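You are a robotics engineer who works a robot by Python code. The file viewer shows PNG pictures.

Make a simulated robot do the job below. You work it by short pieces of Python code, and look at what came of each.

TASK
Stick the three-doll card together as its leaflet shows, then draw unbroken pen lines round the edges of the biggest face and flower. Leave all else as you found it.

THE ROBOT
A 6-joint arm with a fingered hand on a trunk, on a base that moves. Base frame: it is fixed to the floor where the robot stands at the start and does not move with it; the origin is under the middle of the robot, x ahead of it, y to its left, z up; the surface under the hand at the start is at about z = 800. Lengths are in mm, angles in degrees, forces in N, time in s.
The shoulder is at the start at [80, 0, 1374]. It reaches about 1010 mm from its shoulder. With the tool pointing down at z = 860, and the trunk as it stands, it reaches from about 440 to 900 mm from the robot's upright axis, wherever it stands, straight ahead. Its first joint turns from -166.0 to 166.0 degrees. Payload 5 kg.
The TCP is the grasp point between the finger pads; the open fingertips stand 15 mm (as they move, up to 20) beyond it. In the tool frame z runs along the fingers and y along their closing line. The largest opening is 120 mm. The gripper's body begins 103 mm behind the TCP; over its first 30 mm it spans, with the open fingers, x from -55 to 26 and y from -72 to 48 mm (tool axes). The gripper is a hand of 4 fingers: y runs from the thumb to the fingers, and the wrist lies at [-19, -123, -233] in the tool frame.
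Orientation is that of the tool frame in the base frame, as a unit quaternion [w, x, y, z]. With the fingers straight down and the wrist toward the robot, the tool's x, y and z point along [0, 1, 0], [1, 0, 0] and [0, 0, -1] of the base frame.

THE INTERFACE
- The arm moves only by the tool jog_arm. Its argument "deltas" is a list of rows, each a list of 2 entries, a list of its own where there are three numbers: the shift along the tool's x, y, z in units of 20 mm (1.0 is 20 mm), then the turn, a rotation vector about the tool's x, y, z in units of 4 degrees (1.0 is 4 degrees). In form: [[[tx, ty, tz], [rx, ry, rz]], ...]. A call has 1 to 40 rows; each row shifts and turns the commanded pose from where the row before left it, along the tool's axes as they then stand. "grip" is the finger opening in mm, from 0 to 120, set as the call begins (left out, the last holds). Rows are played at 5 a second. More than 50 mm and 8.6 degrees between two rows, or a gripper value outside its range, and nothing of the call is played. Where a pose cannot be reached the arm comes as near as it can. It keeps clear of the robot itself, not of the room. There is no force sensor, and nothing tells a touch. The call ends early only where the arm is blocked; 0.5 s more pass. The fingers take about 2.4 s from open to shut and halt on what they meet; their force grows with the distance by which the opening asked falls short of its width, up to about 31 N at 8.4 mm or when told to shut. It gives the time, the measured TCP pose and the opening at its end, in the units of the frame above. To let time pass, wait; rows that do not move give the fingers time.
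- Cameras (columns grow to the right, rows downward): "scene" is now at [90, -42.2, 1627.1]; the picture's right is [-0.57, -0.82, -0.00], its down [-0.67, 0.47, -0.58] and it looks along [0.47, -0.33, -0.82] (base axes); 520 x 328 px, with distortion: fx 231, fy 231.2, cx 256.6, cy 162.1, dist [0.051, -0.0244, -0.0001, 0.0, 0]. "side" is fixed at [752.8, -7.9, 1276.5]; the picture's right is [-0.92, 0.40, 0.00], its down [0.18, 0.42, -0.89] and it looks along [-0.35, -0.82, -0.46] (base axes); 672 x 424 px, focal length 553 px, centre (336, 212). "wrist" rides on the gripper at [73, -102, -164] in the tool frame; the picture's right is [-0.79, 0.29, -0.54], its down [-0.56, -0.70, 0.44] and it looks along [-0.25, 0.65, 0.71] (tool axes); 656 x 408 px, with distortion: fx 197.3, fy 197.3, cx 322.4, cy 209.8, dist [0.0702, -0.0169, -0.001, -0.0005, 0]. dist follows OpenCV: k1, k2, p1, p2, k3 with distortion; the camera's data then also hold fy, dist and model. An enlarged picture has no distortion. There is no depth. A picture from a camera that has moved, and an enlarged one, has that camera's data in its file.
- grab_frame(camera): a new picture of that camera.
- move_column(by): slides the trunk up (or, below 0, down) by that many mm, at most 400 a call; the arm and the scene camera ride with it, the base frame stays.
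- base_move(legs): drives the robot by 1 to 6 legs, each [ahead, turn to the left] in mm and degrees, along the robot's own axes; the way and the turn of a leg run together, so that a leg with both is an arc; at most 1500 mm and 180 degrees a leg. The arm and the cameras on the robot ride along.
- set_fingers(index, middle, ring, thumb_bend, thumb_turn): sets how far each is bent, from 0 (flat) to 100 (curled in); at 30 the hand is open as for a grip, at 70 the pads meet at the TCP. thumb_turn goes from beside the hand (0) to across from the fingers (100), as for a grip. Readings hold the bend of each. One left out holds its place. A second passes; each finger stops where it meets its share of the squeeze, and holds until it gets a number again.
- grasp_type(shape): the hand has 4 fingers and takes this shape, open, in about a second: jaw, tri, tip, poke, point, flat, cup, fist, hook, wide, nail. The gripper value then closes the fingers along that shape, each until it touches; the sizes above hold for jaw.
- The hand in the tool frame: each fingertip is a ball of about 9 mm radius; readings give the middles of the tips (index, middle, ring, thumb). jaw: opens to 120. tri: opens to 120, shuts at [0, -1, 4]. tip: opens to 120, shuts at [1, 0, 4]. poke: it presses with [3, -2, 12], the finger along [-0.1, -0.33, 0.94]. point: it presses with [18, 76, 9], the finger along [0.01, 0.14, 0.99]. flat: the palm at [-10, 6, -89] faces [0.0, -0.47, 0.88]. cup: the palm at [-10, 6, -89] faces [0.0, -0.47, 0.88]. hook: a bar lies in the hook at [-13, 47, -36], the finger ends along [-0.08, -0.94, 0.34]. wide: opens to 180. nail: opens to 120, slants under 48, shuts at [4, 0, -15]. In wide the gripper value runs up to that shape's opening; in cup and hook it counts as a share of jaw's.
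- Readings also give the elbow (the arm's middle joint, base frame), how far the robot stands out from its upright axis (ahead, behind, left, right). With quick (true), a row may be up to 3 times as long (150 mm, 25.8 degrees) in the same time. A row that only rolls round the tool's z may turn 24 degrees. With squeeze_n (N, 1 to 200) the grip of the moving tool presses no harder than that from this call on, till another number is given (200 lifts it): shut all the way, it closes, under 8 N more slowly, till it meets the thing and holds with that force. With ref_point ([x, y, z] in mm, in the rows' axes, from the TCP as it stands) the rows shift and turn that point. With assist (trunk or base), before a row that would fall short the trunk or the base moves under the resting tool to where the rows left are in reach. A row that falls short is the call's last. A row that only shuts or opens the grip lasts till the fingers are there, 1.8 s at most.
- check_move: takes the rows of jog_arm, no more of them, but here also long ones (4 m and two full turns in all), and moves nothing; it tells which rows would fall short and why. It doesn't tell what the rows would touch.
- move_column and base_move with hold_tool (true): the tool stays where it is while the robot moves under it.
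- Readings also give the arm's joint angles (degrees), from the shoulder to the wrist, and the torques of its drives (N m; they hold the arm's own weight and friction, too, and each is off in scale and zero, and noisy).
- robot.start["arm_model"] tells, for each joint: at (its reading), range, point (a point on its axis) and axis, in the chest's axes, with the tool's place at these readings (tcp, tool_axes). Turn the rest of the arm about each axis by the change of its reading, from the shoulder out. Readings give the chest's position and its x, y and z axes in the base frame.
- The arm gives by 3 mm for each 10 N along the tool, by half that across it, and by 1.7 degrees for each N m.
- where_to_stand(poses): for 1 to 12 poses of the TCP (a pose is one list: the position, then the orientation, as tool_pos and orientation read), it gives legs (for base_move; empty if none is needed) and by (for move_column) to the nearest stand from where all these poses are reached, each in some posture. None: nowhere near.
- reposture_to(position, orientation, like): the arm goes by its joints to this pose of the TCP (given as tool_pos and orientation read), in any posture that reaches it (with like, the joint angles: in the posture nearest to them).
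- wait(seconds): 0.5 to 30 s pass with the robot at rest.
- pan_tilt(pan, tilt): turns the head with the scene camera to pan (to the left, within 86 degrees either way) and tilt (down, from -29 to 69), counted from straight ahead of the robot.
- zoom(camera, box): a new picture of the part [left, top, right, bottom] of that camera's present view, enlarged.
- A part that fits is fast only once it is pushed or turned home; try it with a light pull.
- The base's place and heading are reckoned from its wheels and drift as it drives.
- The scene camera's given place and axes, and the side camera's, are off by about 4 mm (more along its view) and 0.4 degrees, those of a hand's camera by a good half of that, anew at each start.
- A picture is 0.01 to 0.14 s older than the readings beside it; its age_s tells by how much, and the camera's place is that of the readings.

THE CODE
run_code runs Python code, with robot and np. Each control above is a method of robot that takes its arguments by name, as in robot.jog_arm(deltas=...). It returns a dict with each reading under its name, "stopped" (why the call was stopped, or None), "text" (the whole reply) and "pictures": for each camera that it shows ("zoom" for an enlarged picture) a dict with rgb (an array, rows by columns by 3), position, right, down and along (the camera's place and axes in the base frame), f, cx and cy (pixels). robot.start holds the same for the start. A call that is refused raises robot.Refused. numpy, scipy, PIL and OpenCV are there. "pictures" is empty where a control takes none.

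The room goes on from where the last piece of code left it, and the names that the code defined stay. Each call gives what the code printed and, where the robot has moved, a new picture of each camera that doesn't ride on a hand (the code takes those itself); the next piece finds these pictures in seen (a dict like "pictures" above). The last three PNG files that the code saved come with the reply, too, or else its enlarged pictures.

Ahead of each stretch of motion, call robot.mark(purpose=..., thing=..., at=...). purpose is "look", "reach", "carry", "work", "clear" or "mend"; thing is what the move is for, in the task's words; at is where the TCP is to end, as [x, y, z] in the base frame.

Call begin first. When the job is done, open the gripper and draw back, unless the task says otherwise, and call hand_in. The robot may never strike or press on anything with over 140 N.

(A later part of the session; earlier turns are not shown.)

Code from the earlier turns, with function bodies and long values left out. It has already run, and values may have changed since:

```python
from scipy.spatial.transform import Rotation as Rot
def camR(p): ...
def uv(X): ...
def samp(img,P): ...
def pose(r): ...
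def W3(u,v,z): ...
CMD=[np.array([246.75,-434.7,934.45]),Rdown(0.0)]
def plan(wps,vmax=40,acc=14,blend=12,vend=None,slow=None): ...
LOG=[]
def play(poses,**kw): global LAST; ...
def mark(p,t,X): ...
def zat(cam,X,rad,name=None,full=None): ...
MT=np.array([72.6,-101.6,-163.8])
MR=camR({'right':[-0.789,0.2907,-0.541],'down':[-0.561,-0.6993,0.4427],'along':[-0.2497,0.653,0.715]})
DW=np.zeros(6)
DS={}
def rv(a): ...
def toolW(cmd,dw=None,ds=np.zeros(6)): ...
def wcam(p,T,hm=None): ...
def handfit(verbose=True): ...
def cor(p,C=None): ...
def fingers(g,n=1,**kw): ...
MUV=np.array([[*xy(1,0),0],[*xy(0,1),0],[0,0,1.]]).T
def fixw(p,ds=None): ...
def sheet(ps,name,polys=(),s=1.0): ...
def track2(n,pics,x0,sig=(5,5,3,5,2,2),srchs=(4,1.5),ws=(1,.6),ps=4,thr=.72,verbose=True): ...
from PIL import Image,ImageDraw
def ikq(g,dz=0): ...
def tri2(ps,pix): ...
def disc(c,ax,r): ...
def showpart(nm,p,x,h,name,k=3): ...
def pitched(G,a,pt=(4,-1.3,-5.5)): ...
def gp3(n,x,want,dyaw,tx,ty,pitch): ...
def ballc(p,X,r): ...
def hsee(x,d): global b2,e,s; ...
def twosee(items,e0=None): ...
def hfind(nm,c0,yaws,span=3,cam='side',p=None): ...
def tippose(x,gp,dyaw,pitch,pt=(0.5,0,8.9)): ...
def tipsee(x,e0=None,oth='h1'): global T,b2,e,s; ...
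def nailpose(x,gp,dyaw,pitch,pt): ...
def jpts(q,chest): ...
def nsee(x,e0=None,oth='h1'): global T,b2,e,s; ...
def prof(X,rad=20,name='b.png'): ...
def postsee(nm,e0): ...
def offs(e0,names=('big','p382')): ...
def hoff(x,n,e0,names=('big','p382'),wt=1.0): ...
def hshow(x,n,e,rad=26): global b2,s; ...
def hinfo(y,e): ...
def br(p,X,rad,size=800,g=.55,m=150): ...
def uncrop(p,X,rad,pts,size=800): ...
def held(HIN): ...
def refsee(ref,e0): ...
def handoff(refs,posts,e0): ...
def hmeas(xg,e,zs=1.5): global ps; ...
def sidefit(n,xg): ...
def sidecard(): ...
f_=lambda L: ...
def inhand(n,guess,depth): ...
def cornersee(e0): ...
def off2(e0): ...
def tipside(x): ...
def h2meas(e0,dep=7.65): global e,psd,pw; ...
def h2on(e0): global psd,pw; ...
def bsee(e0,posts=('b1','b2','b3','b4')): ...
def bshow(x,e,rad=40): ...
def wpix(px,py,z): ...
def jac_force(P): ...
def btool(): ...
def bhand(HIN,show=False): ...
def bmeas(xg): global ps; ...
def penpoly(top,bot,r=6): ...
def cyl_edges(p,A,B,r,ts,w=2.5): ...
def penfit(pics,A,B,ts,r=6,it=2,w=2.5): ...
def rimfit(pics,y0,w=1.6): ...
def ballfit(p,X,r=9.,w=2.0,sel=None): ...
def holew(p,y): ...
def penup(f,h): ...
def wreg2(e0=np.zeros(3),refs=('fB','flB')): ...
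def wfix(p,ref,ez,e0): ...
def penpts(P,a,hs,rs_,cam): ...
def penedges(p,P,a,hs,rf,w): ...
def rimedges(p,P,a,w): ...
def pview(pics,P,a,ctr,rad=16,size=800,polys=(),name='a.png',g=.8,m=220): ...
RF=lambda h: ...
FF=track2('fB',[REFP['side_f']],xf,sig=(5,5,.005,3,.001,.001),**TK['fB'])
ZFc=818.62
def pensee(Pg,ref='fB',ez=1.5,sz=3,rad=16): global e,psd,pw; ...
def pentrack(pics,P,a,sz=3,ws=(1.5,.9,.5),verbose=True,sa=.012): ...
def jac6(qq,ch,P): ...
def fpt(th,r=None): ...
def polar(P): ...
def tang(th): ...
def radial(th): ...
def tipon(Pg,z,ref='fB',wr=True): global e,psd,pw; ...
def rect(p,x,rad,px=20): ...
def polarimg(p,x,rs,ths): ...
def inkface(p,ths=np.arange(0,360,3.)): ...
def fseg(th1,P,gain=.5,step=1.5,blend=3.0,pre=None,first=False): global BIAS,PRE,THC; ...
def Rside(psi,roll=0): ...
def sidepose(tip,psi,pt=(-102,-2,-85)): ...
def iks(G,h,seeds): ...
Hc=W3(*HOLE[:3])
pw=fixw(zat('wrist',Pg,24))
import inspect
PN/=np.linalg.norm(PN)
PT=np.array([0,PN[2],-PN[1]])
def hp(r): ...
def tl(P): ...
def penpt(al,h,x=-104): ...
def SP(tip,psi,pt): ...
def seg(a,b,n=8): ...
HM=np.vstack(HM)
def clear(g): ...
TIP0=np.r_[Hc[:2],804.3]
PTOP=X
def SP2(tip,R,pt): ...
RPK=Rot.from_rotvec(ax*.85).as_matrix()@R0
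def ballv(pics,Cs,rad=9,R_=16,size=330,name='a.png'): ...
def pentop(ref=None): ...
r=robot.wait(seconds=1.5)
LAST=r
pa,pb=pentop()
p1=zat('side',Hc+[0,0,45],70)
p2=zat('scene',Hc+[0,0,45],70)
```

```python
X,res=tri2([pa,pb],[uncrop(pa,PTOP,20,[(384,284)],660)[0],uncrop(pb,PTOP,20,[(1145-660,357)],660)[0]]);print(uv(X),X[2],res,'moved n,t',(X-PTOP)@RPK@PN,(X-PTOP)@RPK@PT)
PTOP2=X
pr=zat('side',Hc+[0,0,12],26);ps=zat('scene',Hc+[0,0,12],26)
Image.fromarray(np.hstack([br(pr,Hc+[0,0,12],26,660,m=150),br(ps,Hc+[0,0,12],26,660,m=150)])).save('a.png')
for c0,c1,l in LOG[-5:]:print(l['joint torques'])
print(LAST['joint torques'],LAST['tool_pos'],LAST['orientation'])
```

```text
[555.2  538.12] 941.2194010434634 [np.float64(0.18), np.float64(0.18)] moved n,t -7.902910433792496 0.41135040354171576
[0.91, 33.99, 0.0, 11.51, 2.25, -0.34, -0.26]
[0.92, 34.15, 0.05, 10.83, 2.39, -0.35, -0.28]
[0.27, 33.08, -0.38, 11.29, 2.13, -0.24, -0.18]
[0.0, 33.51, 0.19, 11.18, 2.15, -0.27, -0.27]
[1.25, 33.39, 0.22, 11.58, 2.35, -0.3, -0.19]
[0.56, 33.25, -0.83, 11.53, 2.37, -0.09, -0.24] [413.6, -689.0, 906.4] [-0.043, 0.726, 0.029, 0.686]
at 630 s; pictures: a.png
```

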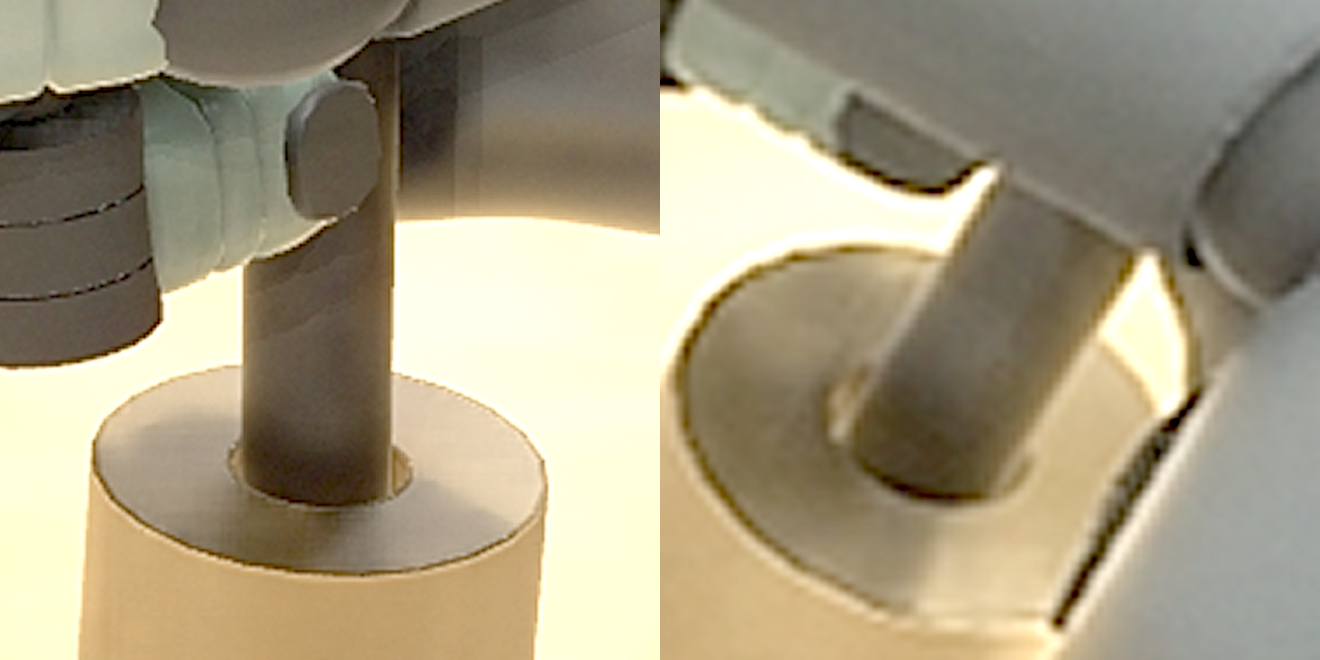

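```python
def Rs2(psi,roll=0):return Rside(psi)@rv([0,0,roll])
for nm,tp in(('holder',TIP0),('face',W3(FF[0],FF[1],ZFc)),('flower',W3(260.8,498.5,814.6))):
    for psi in(-15,-25,-35,-45,-55,-65):
        g=SP2(tp,Rs2(psi,-5),(-91,-8,3));q,e_=ikq(g);J=jpts(q,np.array(LAST['chest position']))
        print(nm,psi,q,e_,'elbow',uv(J[3]).round(),J[3][2].round(),'wrist',uv(J[5]).round(),J[5][2].round())
```

```text
holder -15 [ 88.  29.   0.  49. 104. -49. -22.] 0.0 elbow [189. 160.] 972.0 wrist [491. 277.] 864.0
holder -25 [ 91.  41.   0.  27. 105. -63. -30.] 0.0 elbow [255. 169.] 1028.0 wrist [540. 263.] 865.0
holder -35 [ 92.  50.   0.  12. 102. -72. -34.] 22.1 elbow [295. 176.] 1078.0 wrist [564. 260.] 884.0
holder -45 [ 92.  52.   0.  12.  96. -77. -31.] 50.8 elbow [302. 178.] 1090.0 wrist [578. 264.] 906.0
holder -55 [ 92.  54.   0.  12.  91. -82. -29.] 80.4 elbow [309. 180.] 1102.0 wrist [591. 268.] 928.0
holder -65 [ 92.  55.   0.  12.  87. -87. -28.] 110.3 elbow [313. 181.] 1108.0 wrist [597. 270.] 939.0
face -15 [ 68. -10.   0. 103.  91. -26.  -4.] 0.0 elbow [-51.  54.] 902.0 wrist [205. 280.] 881.0
face -25 [ 73.  -5.   0.  98.  91. -42.  -3.] 0.0 elbow [-24.  77.] 901.0 wrist [251. 280.] 880.0
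face -35 [ 77.   0.   0.  92.  92. -56.  -3.] 0.0 elbow [ 6. 96.] 902.0 wrist [294. 279.] 876.0
face -45 [ 79.   7.   0.  85.  93. -68.  -4.] 0.0 elbow [ 49. 120.] 910.0 wrist [344. 292.] 884.0
face -55 [ 80.  14.   0.  76.  93. -79.  -5.] 0.0 elbow [ 92. 142.] 924.0 wrist [388. 309.] 885.0
face -65 [ 80.  21.   0.  65.  93. -89.  -8.] 0.0 elbow [132. 165.] 943.0 wrist [425. 329.] 881.0
flower -15 [ 75. -13.   0. 105.  93. -33.  -6.] 0.0 elbow [-71.  45.] 904.0 wrist [211. 237.] 877.0
flower -25 [ 80.  -8.   0. 101.  92. -49.  -4.] 0.0 elbow [-43.  67.] 901.0 wrist [255. 234.] 880.0
flower -35 [ 83.  -2.   0.  95.  92. -62.  -3.] 0.0 elbow [-5. 86.] 901.0 wrist [301. 238.] 881.0
flower -45 [ 85.   4.   0.  88.  93. -74.  -3.] 0.0 elbow [ 34. 103.] 906.0 wrist [345. 244.] 879.0
flower -55 [ 85.  11.   0.  79.  93. -84.  -5.] 0.0 elbow [ 79. 123.] 917.0 wrist [388. 263.] 879.0
flower -65 [ 84.  18.   0.  69.  93. -93.  -7.] 0.0 elbow [120. 145.] 934.0 wrist [425. 289.] 878.0
at 630 s; pictures: none, as the robot has not moved
```

```python
RPK2=Rs2(-15,-4)@rv([0,-.8,0]);Rz_=Rside(-15)
ctr=np.r_[Hc[:2],804.4+91]+Rz_[:,1]*2.5+Rz_[:,2]*1.6
print('x axis lean',np.degrees(Rz_.T@RPK2[:,0]))
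EH=MUV@np.array([-.8,.8,0])
G7=SP2(ctr-EH,RPK2,(0,0,3));G6=(G7[0]+G7[1][:,2]*32+[0,0,10],G7[1])
pl=plan([G6,G7],vmax=22,acc=9,blend=12,slow=(6,6));print(len(pl),[clear(g) for g in pl],ikq(G7))
for g in pl:
    lo=np.array([(toolW(g)[0]+g[1]@np.array(p)) for p in [[-60,-40,-110],[-60,-62,-155],[-48,20,-80],[-47,9,0]]]);print(np.linalg.norm(lo[:,:2]-Hc[:2],axis=1).round(),lo[:,2].round())
```

```text
x axis lean [57.15 -4.    0.8 ]
8 [np.float64(0.5), np.float64(9.3), np.float64(23.6), np.float64(37.1), np.float64(42.0), np.float64(46.9), np.float64(47.6), np.float64(47.9)] (array([ 88.,  29.,   0.,  50., 102., -49., -20.]), np.float64(0.0))
[46. 93. 22. 85.] [850. 854. 859. 856.]
[ 53. 101.  22.  75.] [849. 852. 859. 857.]
[ 65. 115.  31.  59.] [847. 849. 860. 857.]
[ 79. 129.  46.  42.] [845. 845. 859. 858.]
[ 94. 144.  64.  27.] [841. 840. 857. 856.]
[108. 157.  77.  17.] [837. 836. 853. 852.]
[114. 164.  84.  16.] [835. 834. 851. 850.]
[118. 167.  87.  16.] [834. 833. 850. 849.]
at 630 s; pictures: none, as the robot has not moved
```

```python
mark('reach','pen',G7[0])
r=robot.grasp_type(shape='jaw');hp(r)
assert max(r['bend'][:3])<60
r=play(pl,grip=70);hp(r)
T=toolW(CMD);Cs=[T[0]+T[1]@np.array(t) for t in LAST['fingertips']]
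mid=np.mean(Cs,0);pa=zat('side',mid,55);pb=zat('scene',mid,75)
ballv([pa,pb],Cs,name='b.png')
p1=zat('side',Hc+[0,0,45],70);p2=zat('scene',Hc+[0,0,45],70);p3=zat('wrist',T[0]-[0,0,25],80);sheet([p1,p2,p3],'a.png')
```

```text
t 630.6 [32.0, 37.0, 37.0, 33.0, 98.0]
  i [5.3, 64.0, 4.7] height 55.3 along 95.3
  m [-13.2, 58.5, 4.5] height 57.7 along 90.4
  r [-35.8, 58.1, 1.2] height 55.0 along 88.5
  th [-0.3, -63.9, 3.6] height 114.6 along -18.0
t 632.6 stop None uvz [553.48 532.88] 896.6 yaw -74.72 err uvz [1.25 1.05] -0.84 rot [-0.35  0.07  0.15] gap 69.4 tips [6.8, 43.4, 4.9] [0.0, -45.9, 2.9] chest 1309.5 j6 -49.1
t 632.6 [47.0, 47.0, 46.0, 47.0, 99.0]
  i [6.8, 43.4, 4.9] height 65.2 along 77.2
  m [-14.2, 44.3, 5.2] height 65.0 along 78.2
  r [-35.1, 44.9, 1.0] height 61.1 along 76.7
  th [0.0, -45.9, 2.9] height 105.5 along -2.5
at 633 s; pictures: scene, side, b.png, a.png
```

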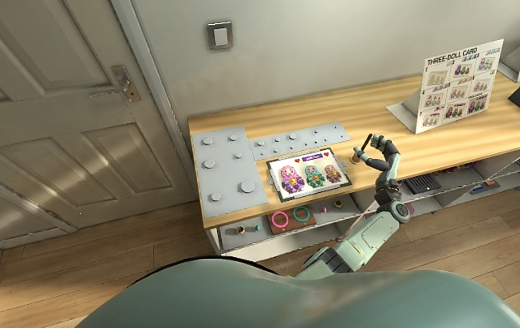

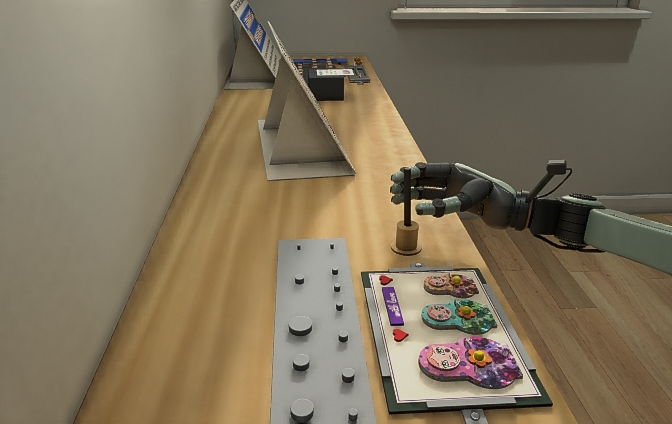

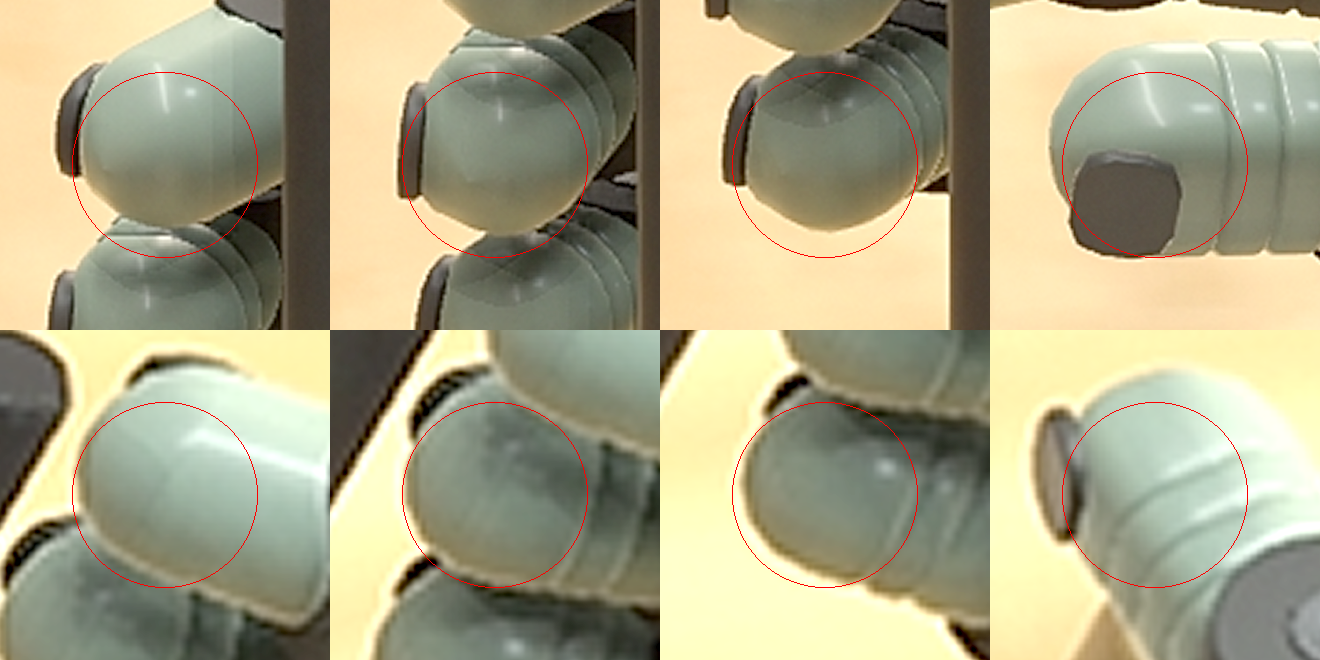

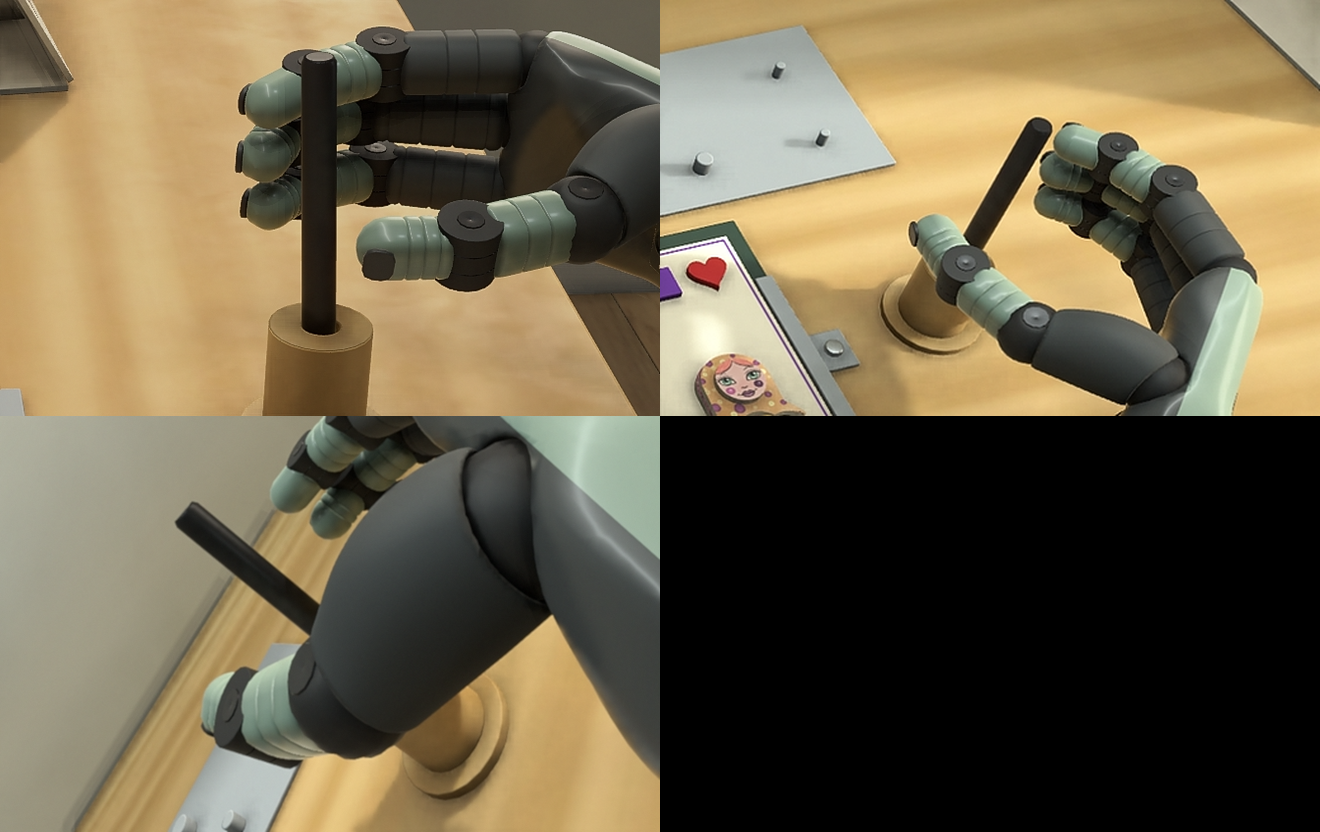

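```python
def offs(mid,lst):
    A_=[];b_=[]
    for p,off in lst:
        c=cor(p);d=mid-c['position'];d/=np.linalg.norm(d);rt=camR(c)[0]-d*(camR(c)[0]@d);rt/=np.linalg.norm(rt);dn=np.cross(d,rt);A_+=[rt,dn];b_+=list(off)
    E=np.linalg.lstsq(np.array(A_),np.array(b_),rcond=None)[0];return E,np.array(A_)@E-b_
E,res=offs(mid,[(p1,(1.0,-2.1)),(p2,(1.2,-1.6))]);print(uv(E),E[2],res,'tool',RPK2.T@E)
G8=SP2(ctr-E*[1,1,.5],RPK2,(0,0,3));print('shift in tool',RPK2.T@(G8[0]-CMD[0]))
mark('reach','pen',G8[0])
r=play([((CMD[0]+G8[0])/2,G8[1])]+[G8]*7,grip=24);hp(r)
def gripview():
    p1=zat('side',Hc+[0,0,45],62);p2=zat('scene',Hc+[0,0,45],62);p3=zat('wrist',toolW(CMD)[0],45);sheet([p1,p2,p3,zat('side',Hc+[0,0,8],20)],'a.png');return p1,p2,p3
_=gripview()
```

```text
[-0.18 -0.62] 2.7163940236407993 [-0.2  -0.3  -0.12  0.33] tool [ 2.72 -0.14 -0.6 ]
shift in tool [-1.32 -0.33  1.56]
t 634.4 stop None uvz [551.81 534.31] 895.6 yaw -74.72 err uvz [0.21 1.06] -0.48 rot [-0.35  0.07  0.15] gap 25.3 tips [6.8, 20.6, 4.3] [0.5, -22.1, 3.2] chest 1309.5 j6 -49.0
t 634.4 [62.0, 62.0, 62.0, 62.0, 100.0]
  i [6.8, 20.6, 4.3] height 75.4 along 56.8
  m [-13.7, 21.3, 4.7] height 75.4 along 57.6
  r [-35.1, 21.9, 0.7] height 71.6 along 56.3
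  th [0.5, -22.1, 3.2] height 94.6 along 18.6
at 634 s; pictures: scene, side, a.png
```

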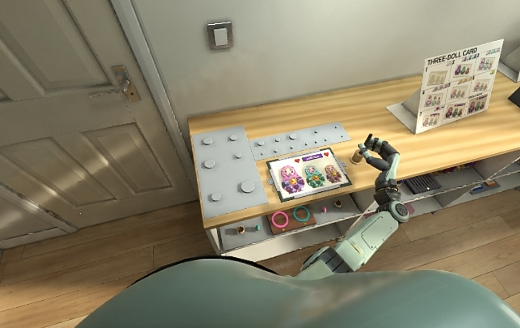

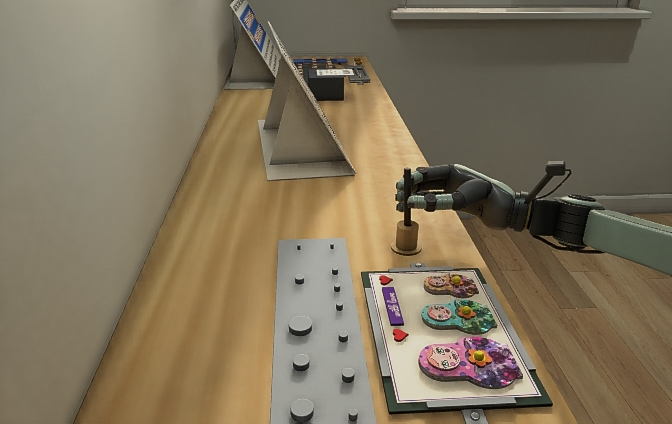

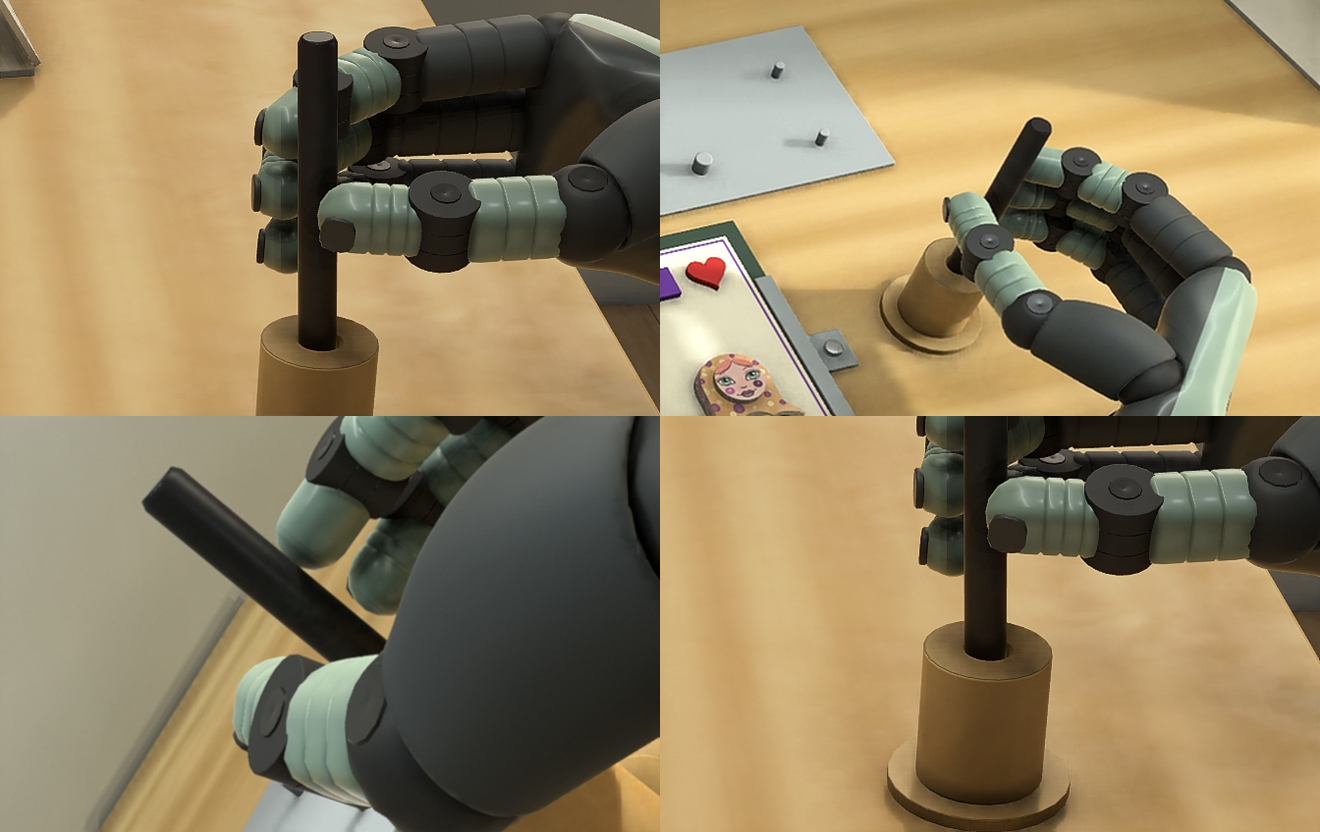

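```python
r=fingers(0,8,squeeze_n=25);hp(r);print(r['joint torques'])
_=gripview()
pa,pb=pentop()
```

```text
t 636.7 stop None uvz [552.13 534.32] 895.5 yaw -74.56 err uvz [0.53 1.06] -0.58 rot [-0.51  0.08  0.31] gap 7.5 tips [6.5, 12.0, 4.1] [1.4, -13.1, 2.9] chest 1309.5 j6 -49.0
t 636.7 [68.0, 70.0, 71.0, 66.0, 100.0]
  i [6.5, 12.0, 4.1] height 79.3 along 49.2
  m [-14.2, 9.9, 4.2] height 80.4 along 47.3
  r [-36.7, 7.2, 0.1] height 78.0 along 43.0
  th [1.4, -13.1, 2.9] height 90.1 along 26.4
[-0.2, 30.11, 0.02, 11.05, 2.16, -0.65, -0.11]
at 637 s; pictures: scene, side, a.png, b.png
```

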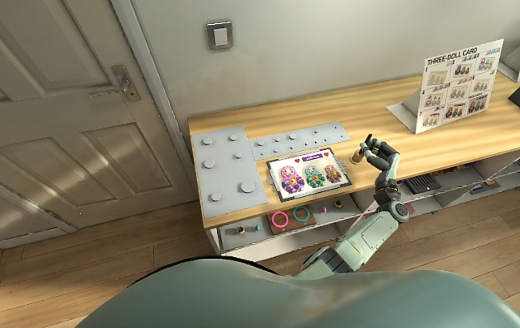

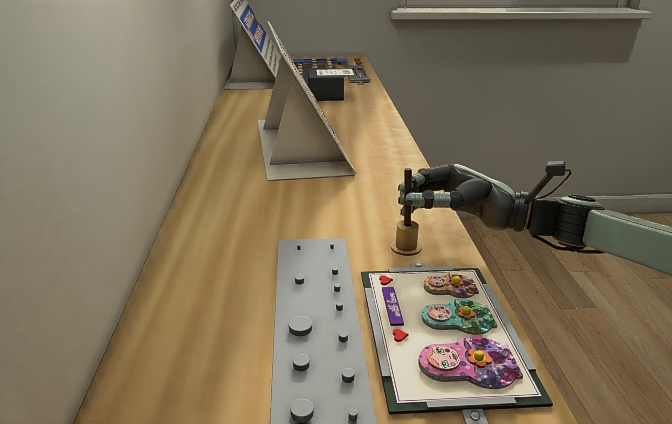

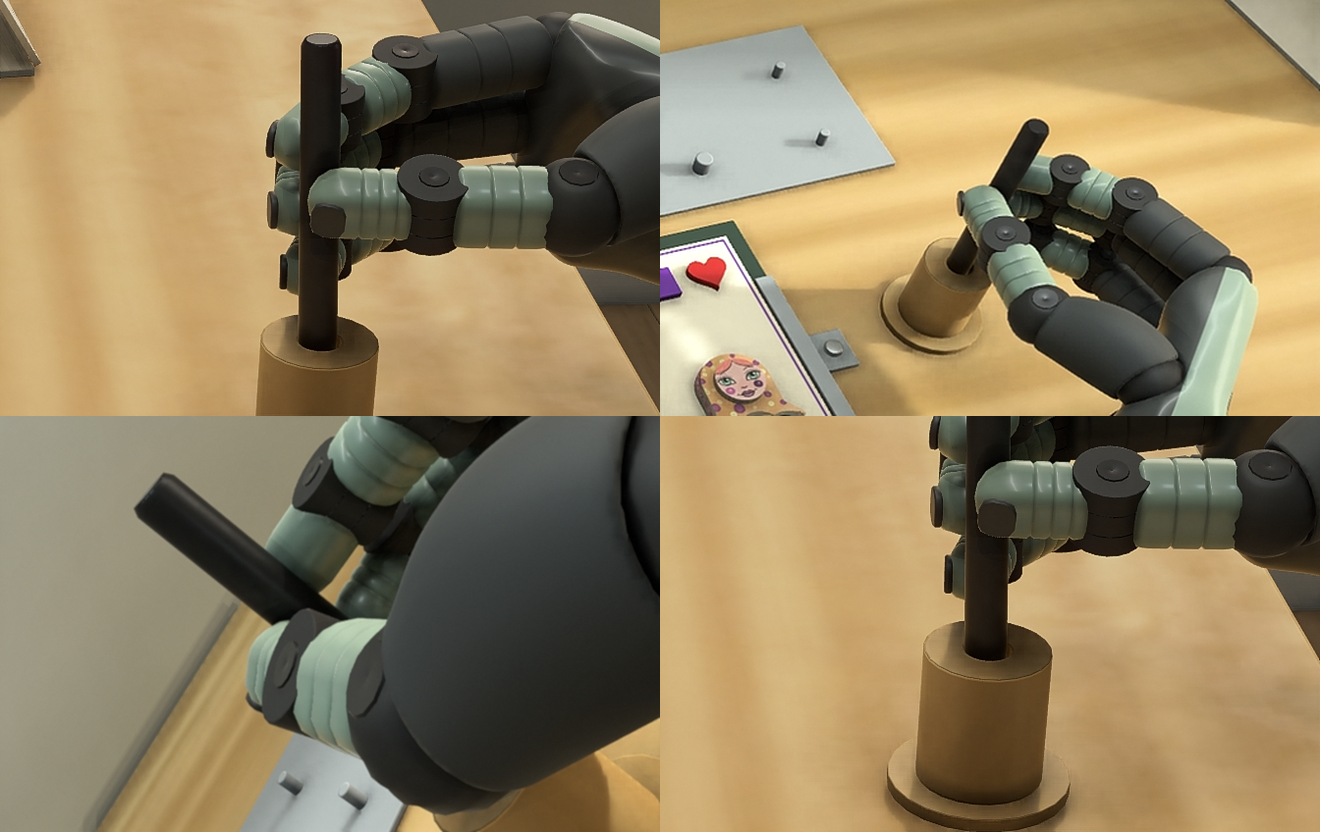

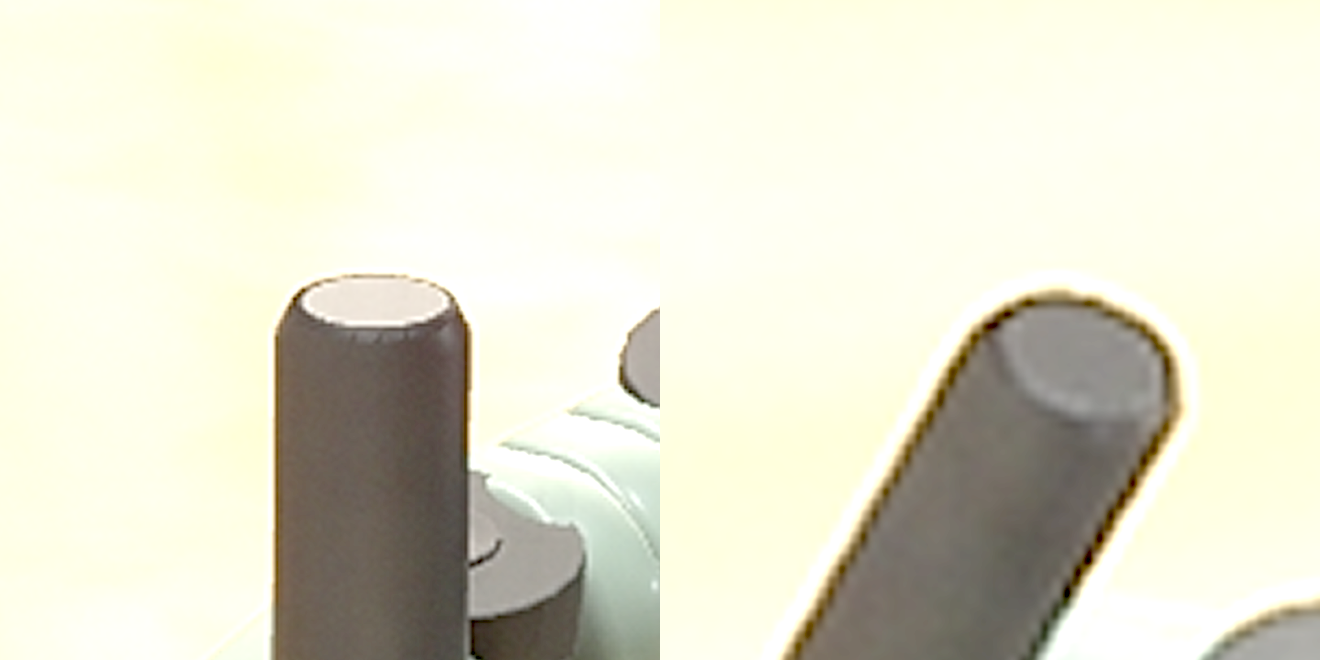

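```python
X,res=tri2([pa,pb],[uncrop(pa,PTOP,20,[(376,301)],660)[0],uncrop(pb,PTOP,20,[(1085-660,361)],660)[0]]);print(uv(X),X[2],res)
d=X-Hc;d[2]=0;RIM=Hc+d/np.linalg.norm(d)*.9;AX1=(X-RIM)/np.linalg.norm(X-RIM);PT1=X-AX1*136.8
print('lean',np.degrees(uv(AX1)),'in tool',np.degrees(CMD[1].T@AX1),'tip in cmd frame',CMD[1].T@(PT1-CMD[0]))
G9=(CMD[0]+AX1*58,CMD[1])
mark('carry','pen',G9[0])
r=play(plan([G9],vmax=14,acc=5));hp(r);print(r['joint torques'])
Pg=PT1+AX1*58
p1=zat('side',Hc+[0,0,60],85);p2=zat('scene',Hc+[0,0,60],85);p3=zat('wrist',Pg,45);p4=zat('side',Pg,20);sheet([p1,p2,p3,p4],'a.png')
```

```text
[552.23 539.03] 941.143569801992 [np.float64(0.06), np.float64(0.06)]
lean [2.29 2.6 ] in tool [56.84  7.09  1.15] tip in cmd frame [-90.87 -11.49   2.07]
t 638.4 stop None uvz [554.4  537.23] 953.9 yaw -74.48 err uvz [0.48 1.34] -0.07 rot [-0.26 -0.01  0.4 ] gap 6.6 tips [8.0, 11.9, 4.4] [0.9, -13.8, 2.7] chest 1309.5 j6 -47.3
t 638.4 [68.0, 70.0, 71.0, 67.0, 100.0]
  i [8.0, 11.9, 4.4] height 79.6 along 49.2
  m [-15.1, 9.6, 4.5] height 80.8 along 47.2
  r [-34.9, 6.0, -0.2] height 78.3 along 41.8
  th [0.9, -13.8, 2.7] height 90.2 along 25.7
[0.51, 30.26, -0.36, 11.54, 2.44, -0.11, -0.21]
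at 638 s; pictures: scene, side, a.png
```

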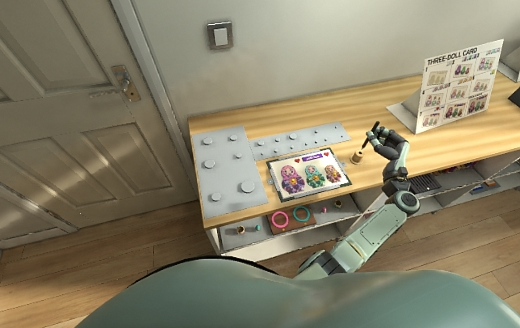

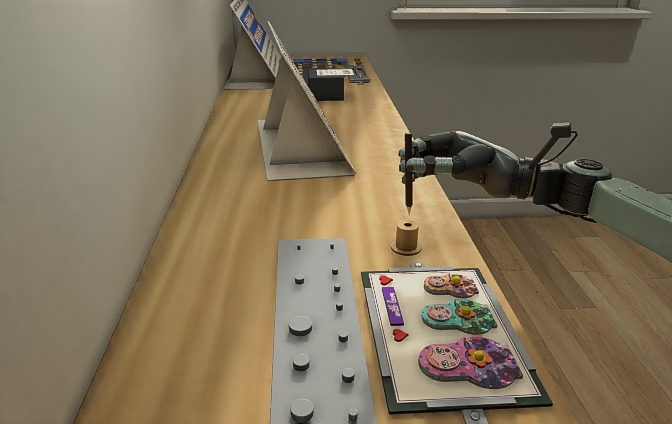

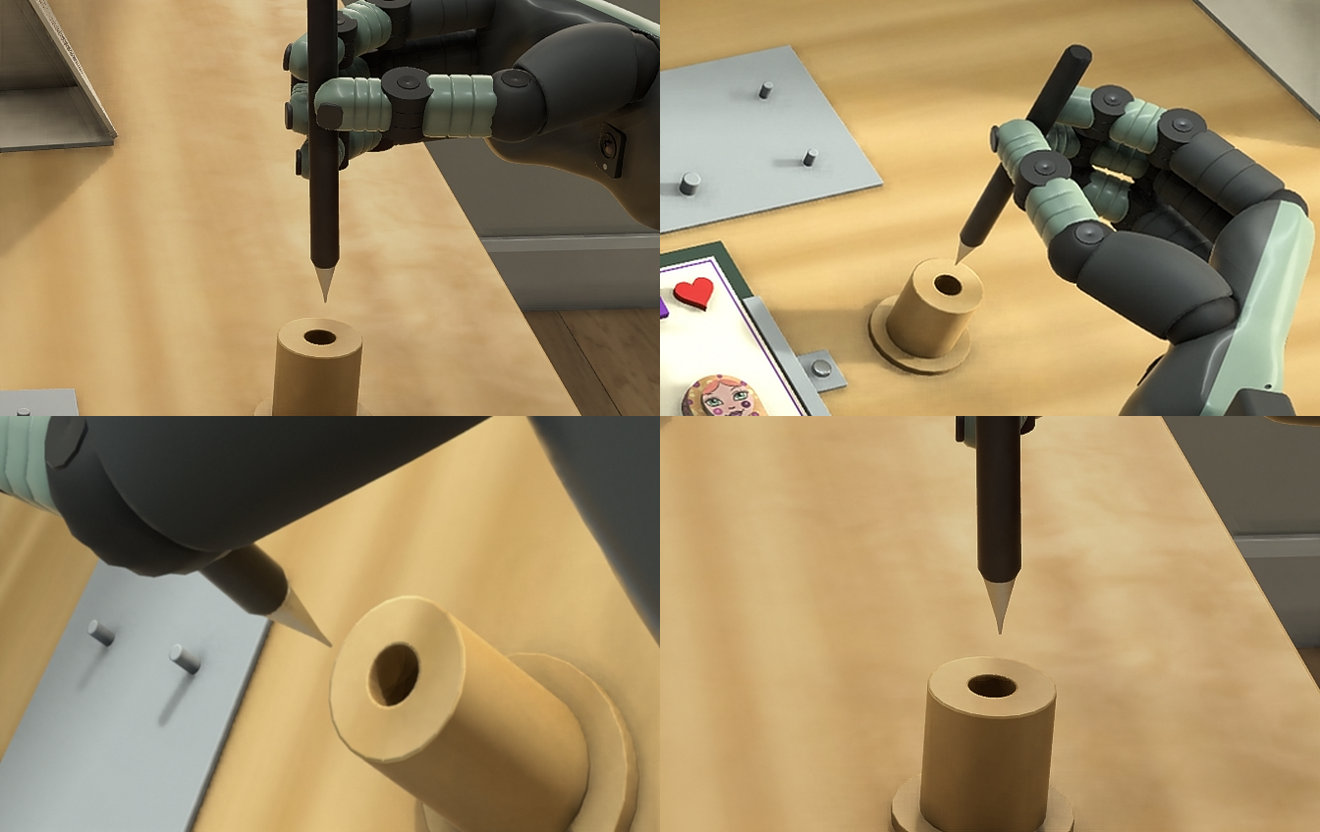

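```python
Tg=Pg+AX1*136.8
pa=zat('side',Pg,16);pb=zat('scene',Pg,16);pc_=zat('side',Tg,16);pd_=zat('scene',Tg,16);pw=zat('wrist',Pg,20);fixw(pw)
Image.fromarray(np.vstack([np.hstack([br(p,Pg,14,440,m=230,g=1) for p in(pa,pb,pw)]),np.hstack([br(p,Tg,14,440,m=200) for p in(pc_,pd_,pd_)])])).save('a.png')
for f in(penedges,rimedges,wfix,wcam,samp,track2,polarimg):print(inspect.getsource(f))
```

```text
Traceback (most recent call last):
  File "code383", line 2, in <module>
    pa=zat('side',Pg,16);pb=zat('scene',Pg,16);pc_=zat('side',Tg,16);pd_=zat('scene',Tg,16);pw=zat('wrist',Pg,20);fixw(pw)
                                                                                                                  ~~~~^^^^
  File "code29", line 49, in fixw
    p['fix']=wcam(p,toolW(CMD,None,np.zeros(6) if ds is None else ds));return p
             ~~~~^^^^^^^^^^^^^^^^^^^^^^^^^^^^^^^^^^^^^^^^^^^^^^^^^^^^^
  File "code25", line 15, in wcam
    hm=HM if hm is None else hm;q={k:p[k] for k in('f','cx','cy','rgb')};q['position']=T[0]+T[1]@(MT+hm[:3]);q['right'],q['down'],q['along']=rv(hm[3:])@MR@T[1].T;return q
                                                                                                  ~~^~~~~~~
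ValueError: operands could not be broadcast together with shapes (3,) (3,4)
at 638 s; pictures: 3302_zoom.png, 3304_zoom.png, 3306_zoom.png
```

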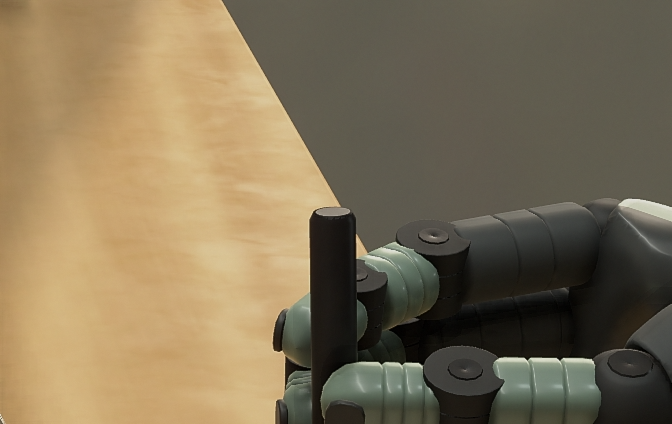

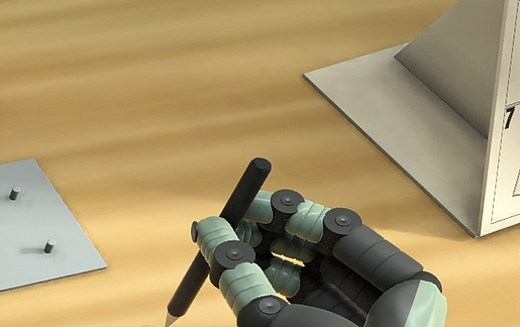

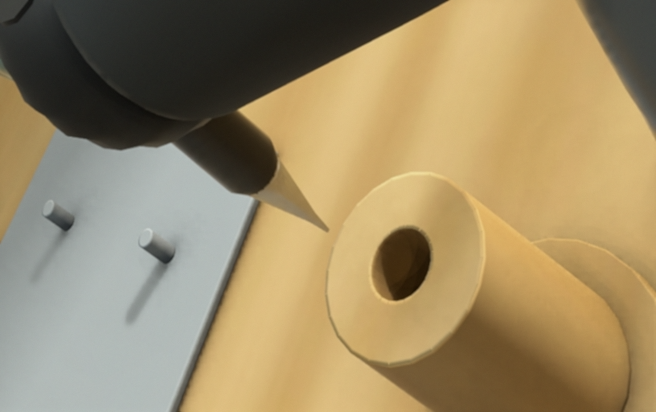

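```python
HANDM=HM
import linecache
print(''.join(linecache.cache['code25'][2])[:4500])
found=[]
def scan(o,nm,d=0):
    if isinstance(o,dict):
        if o.get('cam')=='wrist' and 'fix' in o:found.append((nm,o));return
        if d<3 and 'rgb' not in o:
            for k,v in list(o.items())[:400]:scan(v,nm+'['+str(k)+']',d+1)
    elif isinstance(o,(list,tuple)) and d<3:
        for k,v in enumerate(o[:400]):scan(v,nm+'['+str(k)+']',d+1)
for k,v in list(globals().items()):
    if not k.startswith('__') and k not in('found','LOG'):scan(v,k)
print(len(found),[f[0] for f in found][:60])
```

```text
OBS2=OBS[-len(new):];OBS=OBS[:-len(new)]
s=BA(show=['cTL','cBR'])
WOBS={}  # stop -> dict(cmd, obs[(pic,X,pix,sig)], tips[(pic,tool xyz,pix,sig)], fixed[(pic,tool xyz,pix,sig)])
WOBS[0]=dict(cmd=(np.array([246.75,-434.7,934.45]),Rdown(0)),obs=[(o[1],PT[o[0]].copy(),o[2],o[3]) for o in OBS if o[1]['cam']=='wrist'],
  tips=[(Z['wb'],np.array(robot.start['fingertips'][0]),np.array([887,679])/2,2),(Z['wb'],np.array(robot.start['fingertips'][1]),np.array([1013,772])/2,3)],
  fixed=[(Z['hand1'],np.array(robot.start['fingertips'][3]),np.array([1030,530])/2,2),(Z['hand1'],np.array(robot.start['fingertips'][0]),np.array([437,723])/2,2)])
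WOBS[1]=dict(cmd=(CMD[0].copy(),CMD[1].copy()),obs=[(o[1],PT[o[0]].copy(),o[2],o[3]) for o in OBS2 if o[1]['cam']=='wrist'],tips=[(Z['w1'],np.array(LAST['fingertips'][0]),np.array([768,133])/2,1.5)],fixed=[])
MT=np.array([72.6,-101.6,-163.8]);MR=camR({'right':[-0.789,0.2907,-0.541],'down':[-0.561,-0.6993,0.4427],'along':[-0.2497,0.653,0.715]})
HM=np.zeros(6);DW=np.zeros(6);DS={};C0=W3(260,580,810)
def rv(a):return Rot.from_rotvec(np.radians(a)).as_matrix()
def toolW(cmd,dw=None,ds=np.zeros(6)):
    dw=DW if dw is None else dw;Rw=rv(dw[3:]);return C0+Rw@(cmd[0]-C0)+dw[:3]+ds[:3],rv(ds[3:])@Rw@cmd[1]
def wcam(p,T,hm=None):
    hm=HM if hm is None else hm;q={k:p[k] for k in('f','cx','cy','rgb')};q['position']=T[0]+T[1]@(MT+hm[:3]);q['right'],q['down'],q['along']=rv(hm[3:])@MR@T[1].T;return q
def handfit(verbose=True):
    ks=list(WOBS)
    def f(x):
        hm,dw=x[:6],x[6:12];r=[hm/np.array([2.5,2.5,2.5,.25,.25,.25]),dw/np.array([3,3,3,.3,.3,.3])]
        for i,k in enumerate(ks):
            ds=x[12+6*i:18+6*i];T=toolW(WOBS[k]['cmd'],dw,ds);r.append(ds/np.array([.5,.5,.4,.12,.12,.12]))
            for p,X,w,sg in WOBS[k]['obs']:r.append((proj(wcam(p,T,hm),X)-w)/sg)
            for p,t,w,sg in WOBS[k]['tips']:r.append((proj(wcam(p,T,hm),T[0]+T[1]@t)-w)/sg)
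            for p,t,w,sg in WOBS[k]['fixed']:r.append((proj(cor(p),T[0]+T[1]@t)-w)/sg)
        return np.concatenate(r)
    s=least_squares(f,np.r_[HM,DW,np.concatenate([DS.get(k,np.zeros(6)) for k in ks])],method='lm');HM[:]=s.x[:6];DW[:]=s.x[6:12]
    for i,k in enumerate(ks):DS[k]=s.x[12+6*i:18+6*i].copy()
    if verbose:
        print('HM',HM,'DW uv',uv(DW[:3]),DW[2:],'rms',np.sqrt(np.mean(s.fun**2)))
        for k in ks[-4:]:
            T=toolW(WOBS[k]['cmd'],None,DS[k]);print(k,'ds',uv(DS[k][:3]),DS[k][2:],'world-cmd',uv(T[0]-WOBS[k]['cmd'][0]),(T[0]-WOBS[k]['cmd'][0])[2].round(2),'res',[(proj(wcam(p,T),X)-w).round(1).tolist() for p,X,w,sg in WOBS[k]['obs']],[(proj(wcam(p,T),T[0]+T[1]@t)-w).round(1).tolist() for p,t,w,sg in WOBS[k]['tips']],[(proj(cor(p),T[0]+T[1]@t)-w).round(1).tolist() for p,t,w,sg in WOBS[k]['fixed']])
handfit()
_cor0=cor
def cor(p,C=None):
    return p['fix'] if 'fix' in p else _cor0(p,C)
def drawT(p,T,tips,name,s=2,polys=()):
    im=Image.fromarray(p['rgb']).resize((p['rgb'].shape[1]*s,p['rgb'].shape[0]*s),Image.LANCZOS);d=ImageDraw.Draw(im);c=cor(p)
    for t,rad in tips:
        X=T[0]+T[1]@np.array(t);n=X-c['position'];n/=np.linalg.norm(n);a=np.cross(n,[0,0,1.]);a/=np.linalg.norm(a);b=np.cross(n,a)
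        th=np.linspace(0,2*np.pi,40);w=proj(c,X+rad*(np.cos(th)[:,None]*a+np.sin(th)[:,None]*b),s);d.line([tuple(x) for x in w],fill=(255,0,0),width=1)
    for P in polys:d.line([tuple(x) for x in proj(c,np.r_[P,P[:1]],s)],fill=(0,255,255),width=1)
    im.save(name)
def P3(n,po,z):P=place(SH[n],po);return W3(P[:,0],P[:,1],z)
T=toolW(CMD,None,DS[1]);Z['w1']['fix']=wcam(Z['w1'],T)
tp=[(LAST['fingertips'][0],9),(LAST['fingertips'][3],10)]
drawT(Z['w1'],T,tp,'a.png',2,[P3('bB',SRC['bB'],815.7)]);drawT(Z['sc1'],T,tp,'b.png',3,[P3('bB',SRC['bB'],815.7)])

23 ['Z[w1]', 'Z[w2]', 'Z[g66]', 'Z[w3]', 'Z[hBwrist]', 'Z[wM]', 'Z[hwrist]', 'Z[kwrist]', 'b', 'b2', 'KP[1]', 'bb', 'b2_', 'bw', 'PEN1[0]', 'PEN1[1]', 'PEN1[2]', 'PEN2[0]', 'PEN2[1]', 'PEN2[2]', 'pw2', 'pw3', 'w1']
at 638 s; pictures: none, as the robot has not moved
```

```python
def clear(g):
    Q=g[0]+HANDM[:,:3]@g[1].T;d=np.hypot(np.linalg.norm(Q[:,:2]-Hc[:2],axis=1),np.clip(Q[:,2]-941,0,None))-5.9-HANDM[:,3];return d.min().round(1)
for nm,p in found:
    best=None
    for c0,c1,l in LOG:
        T=toolW((c0,c1));Rm=camR(p['fix'])@T[1]@MR.T;hr=np.degrees(Rot.from_matrix(Rm).as_rotvec());ht=T[1].T@(p['fix']['position']-T[0])-MT
        P_,R_=pose(l);sc_=np.linalg.norm(P_+R_@MT-np.array(p['position']))+100*np.abs(camR(p)-MR@R_.T).max()
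        if best is None or sc_<best[0]:best=(sc_,ht,hr)
    print(nm,round(best[0],2),best[1].round(3).tolist(),best[2].round(4).tolist())
DWs=DW.copy();DSs=dict(DS);HM=np.zeros(6);handfit(False);print(HM.round(3).tolist(),DW-DWs);DW[:]=DWs;DS.update(DSs)
```

```text
Z[w1] 1.38 [0.949, -3.504, -1.728] [0.1065, -0.23, -0.0184]
Z[w2] 0.97 [0.694, -2.096, -1.227] [0.1061, -0.2307, -0.0182]
Z[g66] 1.24 [0.939, -3.511, -1.726] [0.1058, -0.2312, -0.0182]
Z[w3] 2.05 [0.694, -2.096, -1.727] [0.1061, -0.2307, -0.0182]
Z[hBwrist] 2.2 [0.521, -3.237, -1.751] [0.0373, -0.1762, 0.0231]
Z[wM] 3.01 [0.435, -3.249, -0.554] [0.0373, -0.1762, 0.0231]
Z[hwrist] 2.98 [0.435, -3.249, -0.554] [0.0373, -0.1762, 0.0231]
Z[kwrist] 3.16 [0.435, -3.249, -0.554] [0.0373, -0.1762, 0.0231]
b 1.07 [0.107, -0.429, -0.756] [0.0373, -0.1762, 0.0231]
b2 2.03 [-1.233, -3.812, 0.932] [0.0373, -0.1762, 0.0231]
KP[1] 1.38 [0.435, -3.249, -0.554] [0.0373, -0.1762, 0.0231]
bb 1.19 [-1.267, -3.244, -2.054] [0.0373, -0.1762, 0.0231]
b2_ 1.56 [-0.065, -2.75, -0.454] [0.0373, -0.1762, 0.0231]
bw 1.11 [-0.265, -3.434, -2.154] [0.0373, -0.1762, 0.0231]
PEN1[0] 2.98 [0.614, -2.064, -1.043] [0.0373, -0.1762, 0.0231]
PEN1[1] 2.98 [0.614, -2.064, -1.043] [0.0373, -0.1762, 0.0231]
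PEN1[2] 2.98 [0.614, -2.064, -1.043] [0.0373, -0.1762, 0.0231]
PEN2[0] 108.11 [0.789, -3.017, -109.453] [0.0373, -0.1762, 0.0231]
PEN2[1] 108.11 [0.789, -3.017, -109.453] [0.0373, -0.1762, 0.0231]
PEN2[2] 108.11 [0.789, -3.017, -109.453] [0.0373, -0.1762, 0.0231]
pw2 1.26 [-1.805, -3.156, -1.451] [0.0373, -0.1762, 0.0231]
pw3 1.26 [-1.805, -3.156, -1.451] [0.0373, -0.1762, 0.0231]
w1 1.96 [0.759, -4.959, -4.683] [0.0373, -0.1762, 0.0231]
[0.435, -3.249, -0.554, 0.037, -0.176, 0.023] [-0.   0.   1.2  0.   0.  -0. ]
at 638 s; pictures: none, as the robot has not moved
```

```python
HM0=HM.copy();print(HM,DW)
fixw(pw)
Image.fromarray(np.vstack([np.hstack([br(p,Pg,14,440,m=230,g=1) for p in(pa,pb,pw)]),np.hstack([br(p,Tg,14,440,m=200) for p in(pc_,pd_,pd_)])])).save('a.png')
```

```text
[ 0.44 -3.25 -0.55  0.04 -0.18  0.02] [ 1.4   0.69 -1.02  0.22  0.01 -0.13]
at 638 s; pictures: a.png
```

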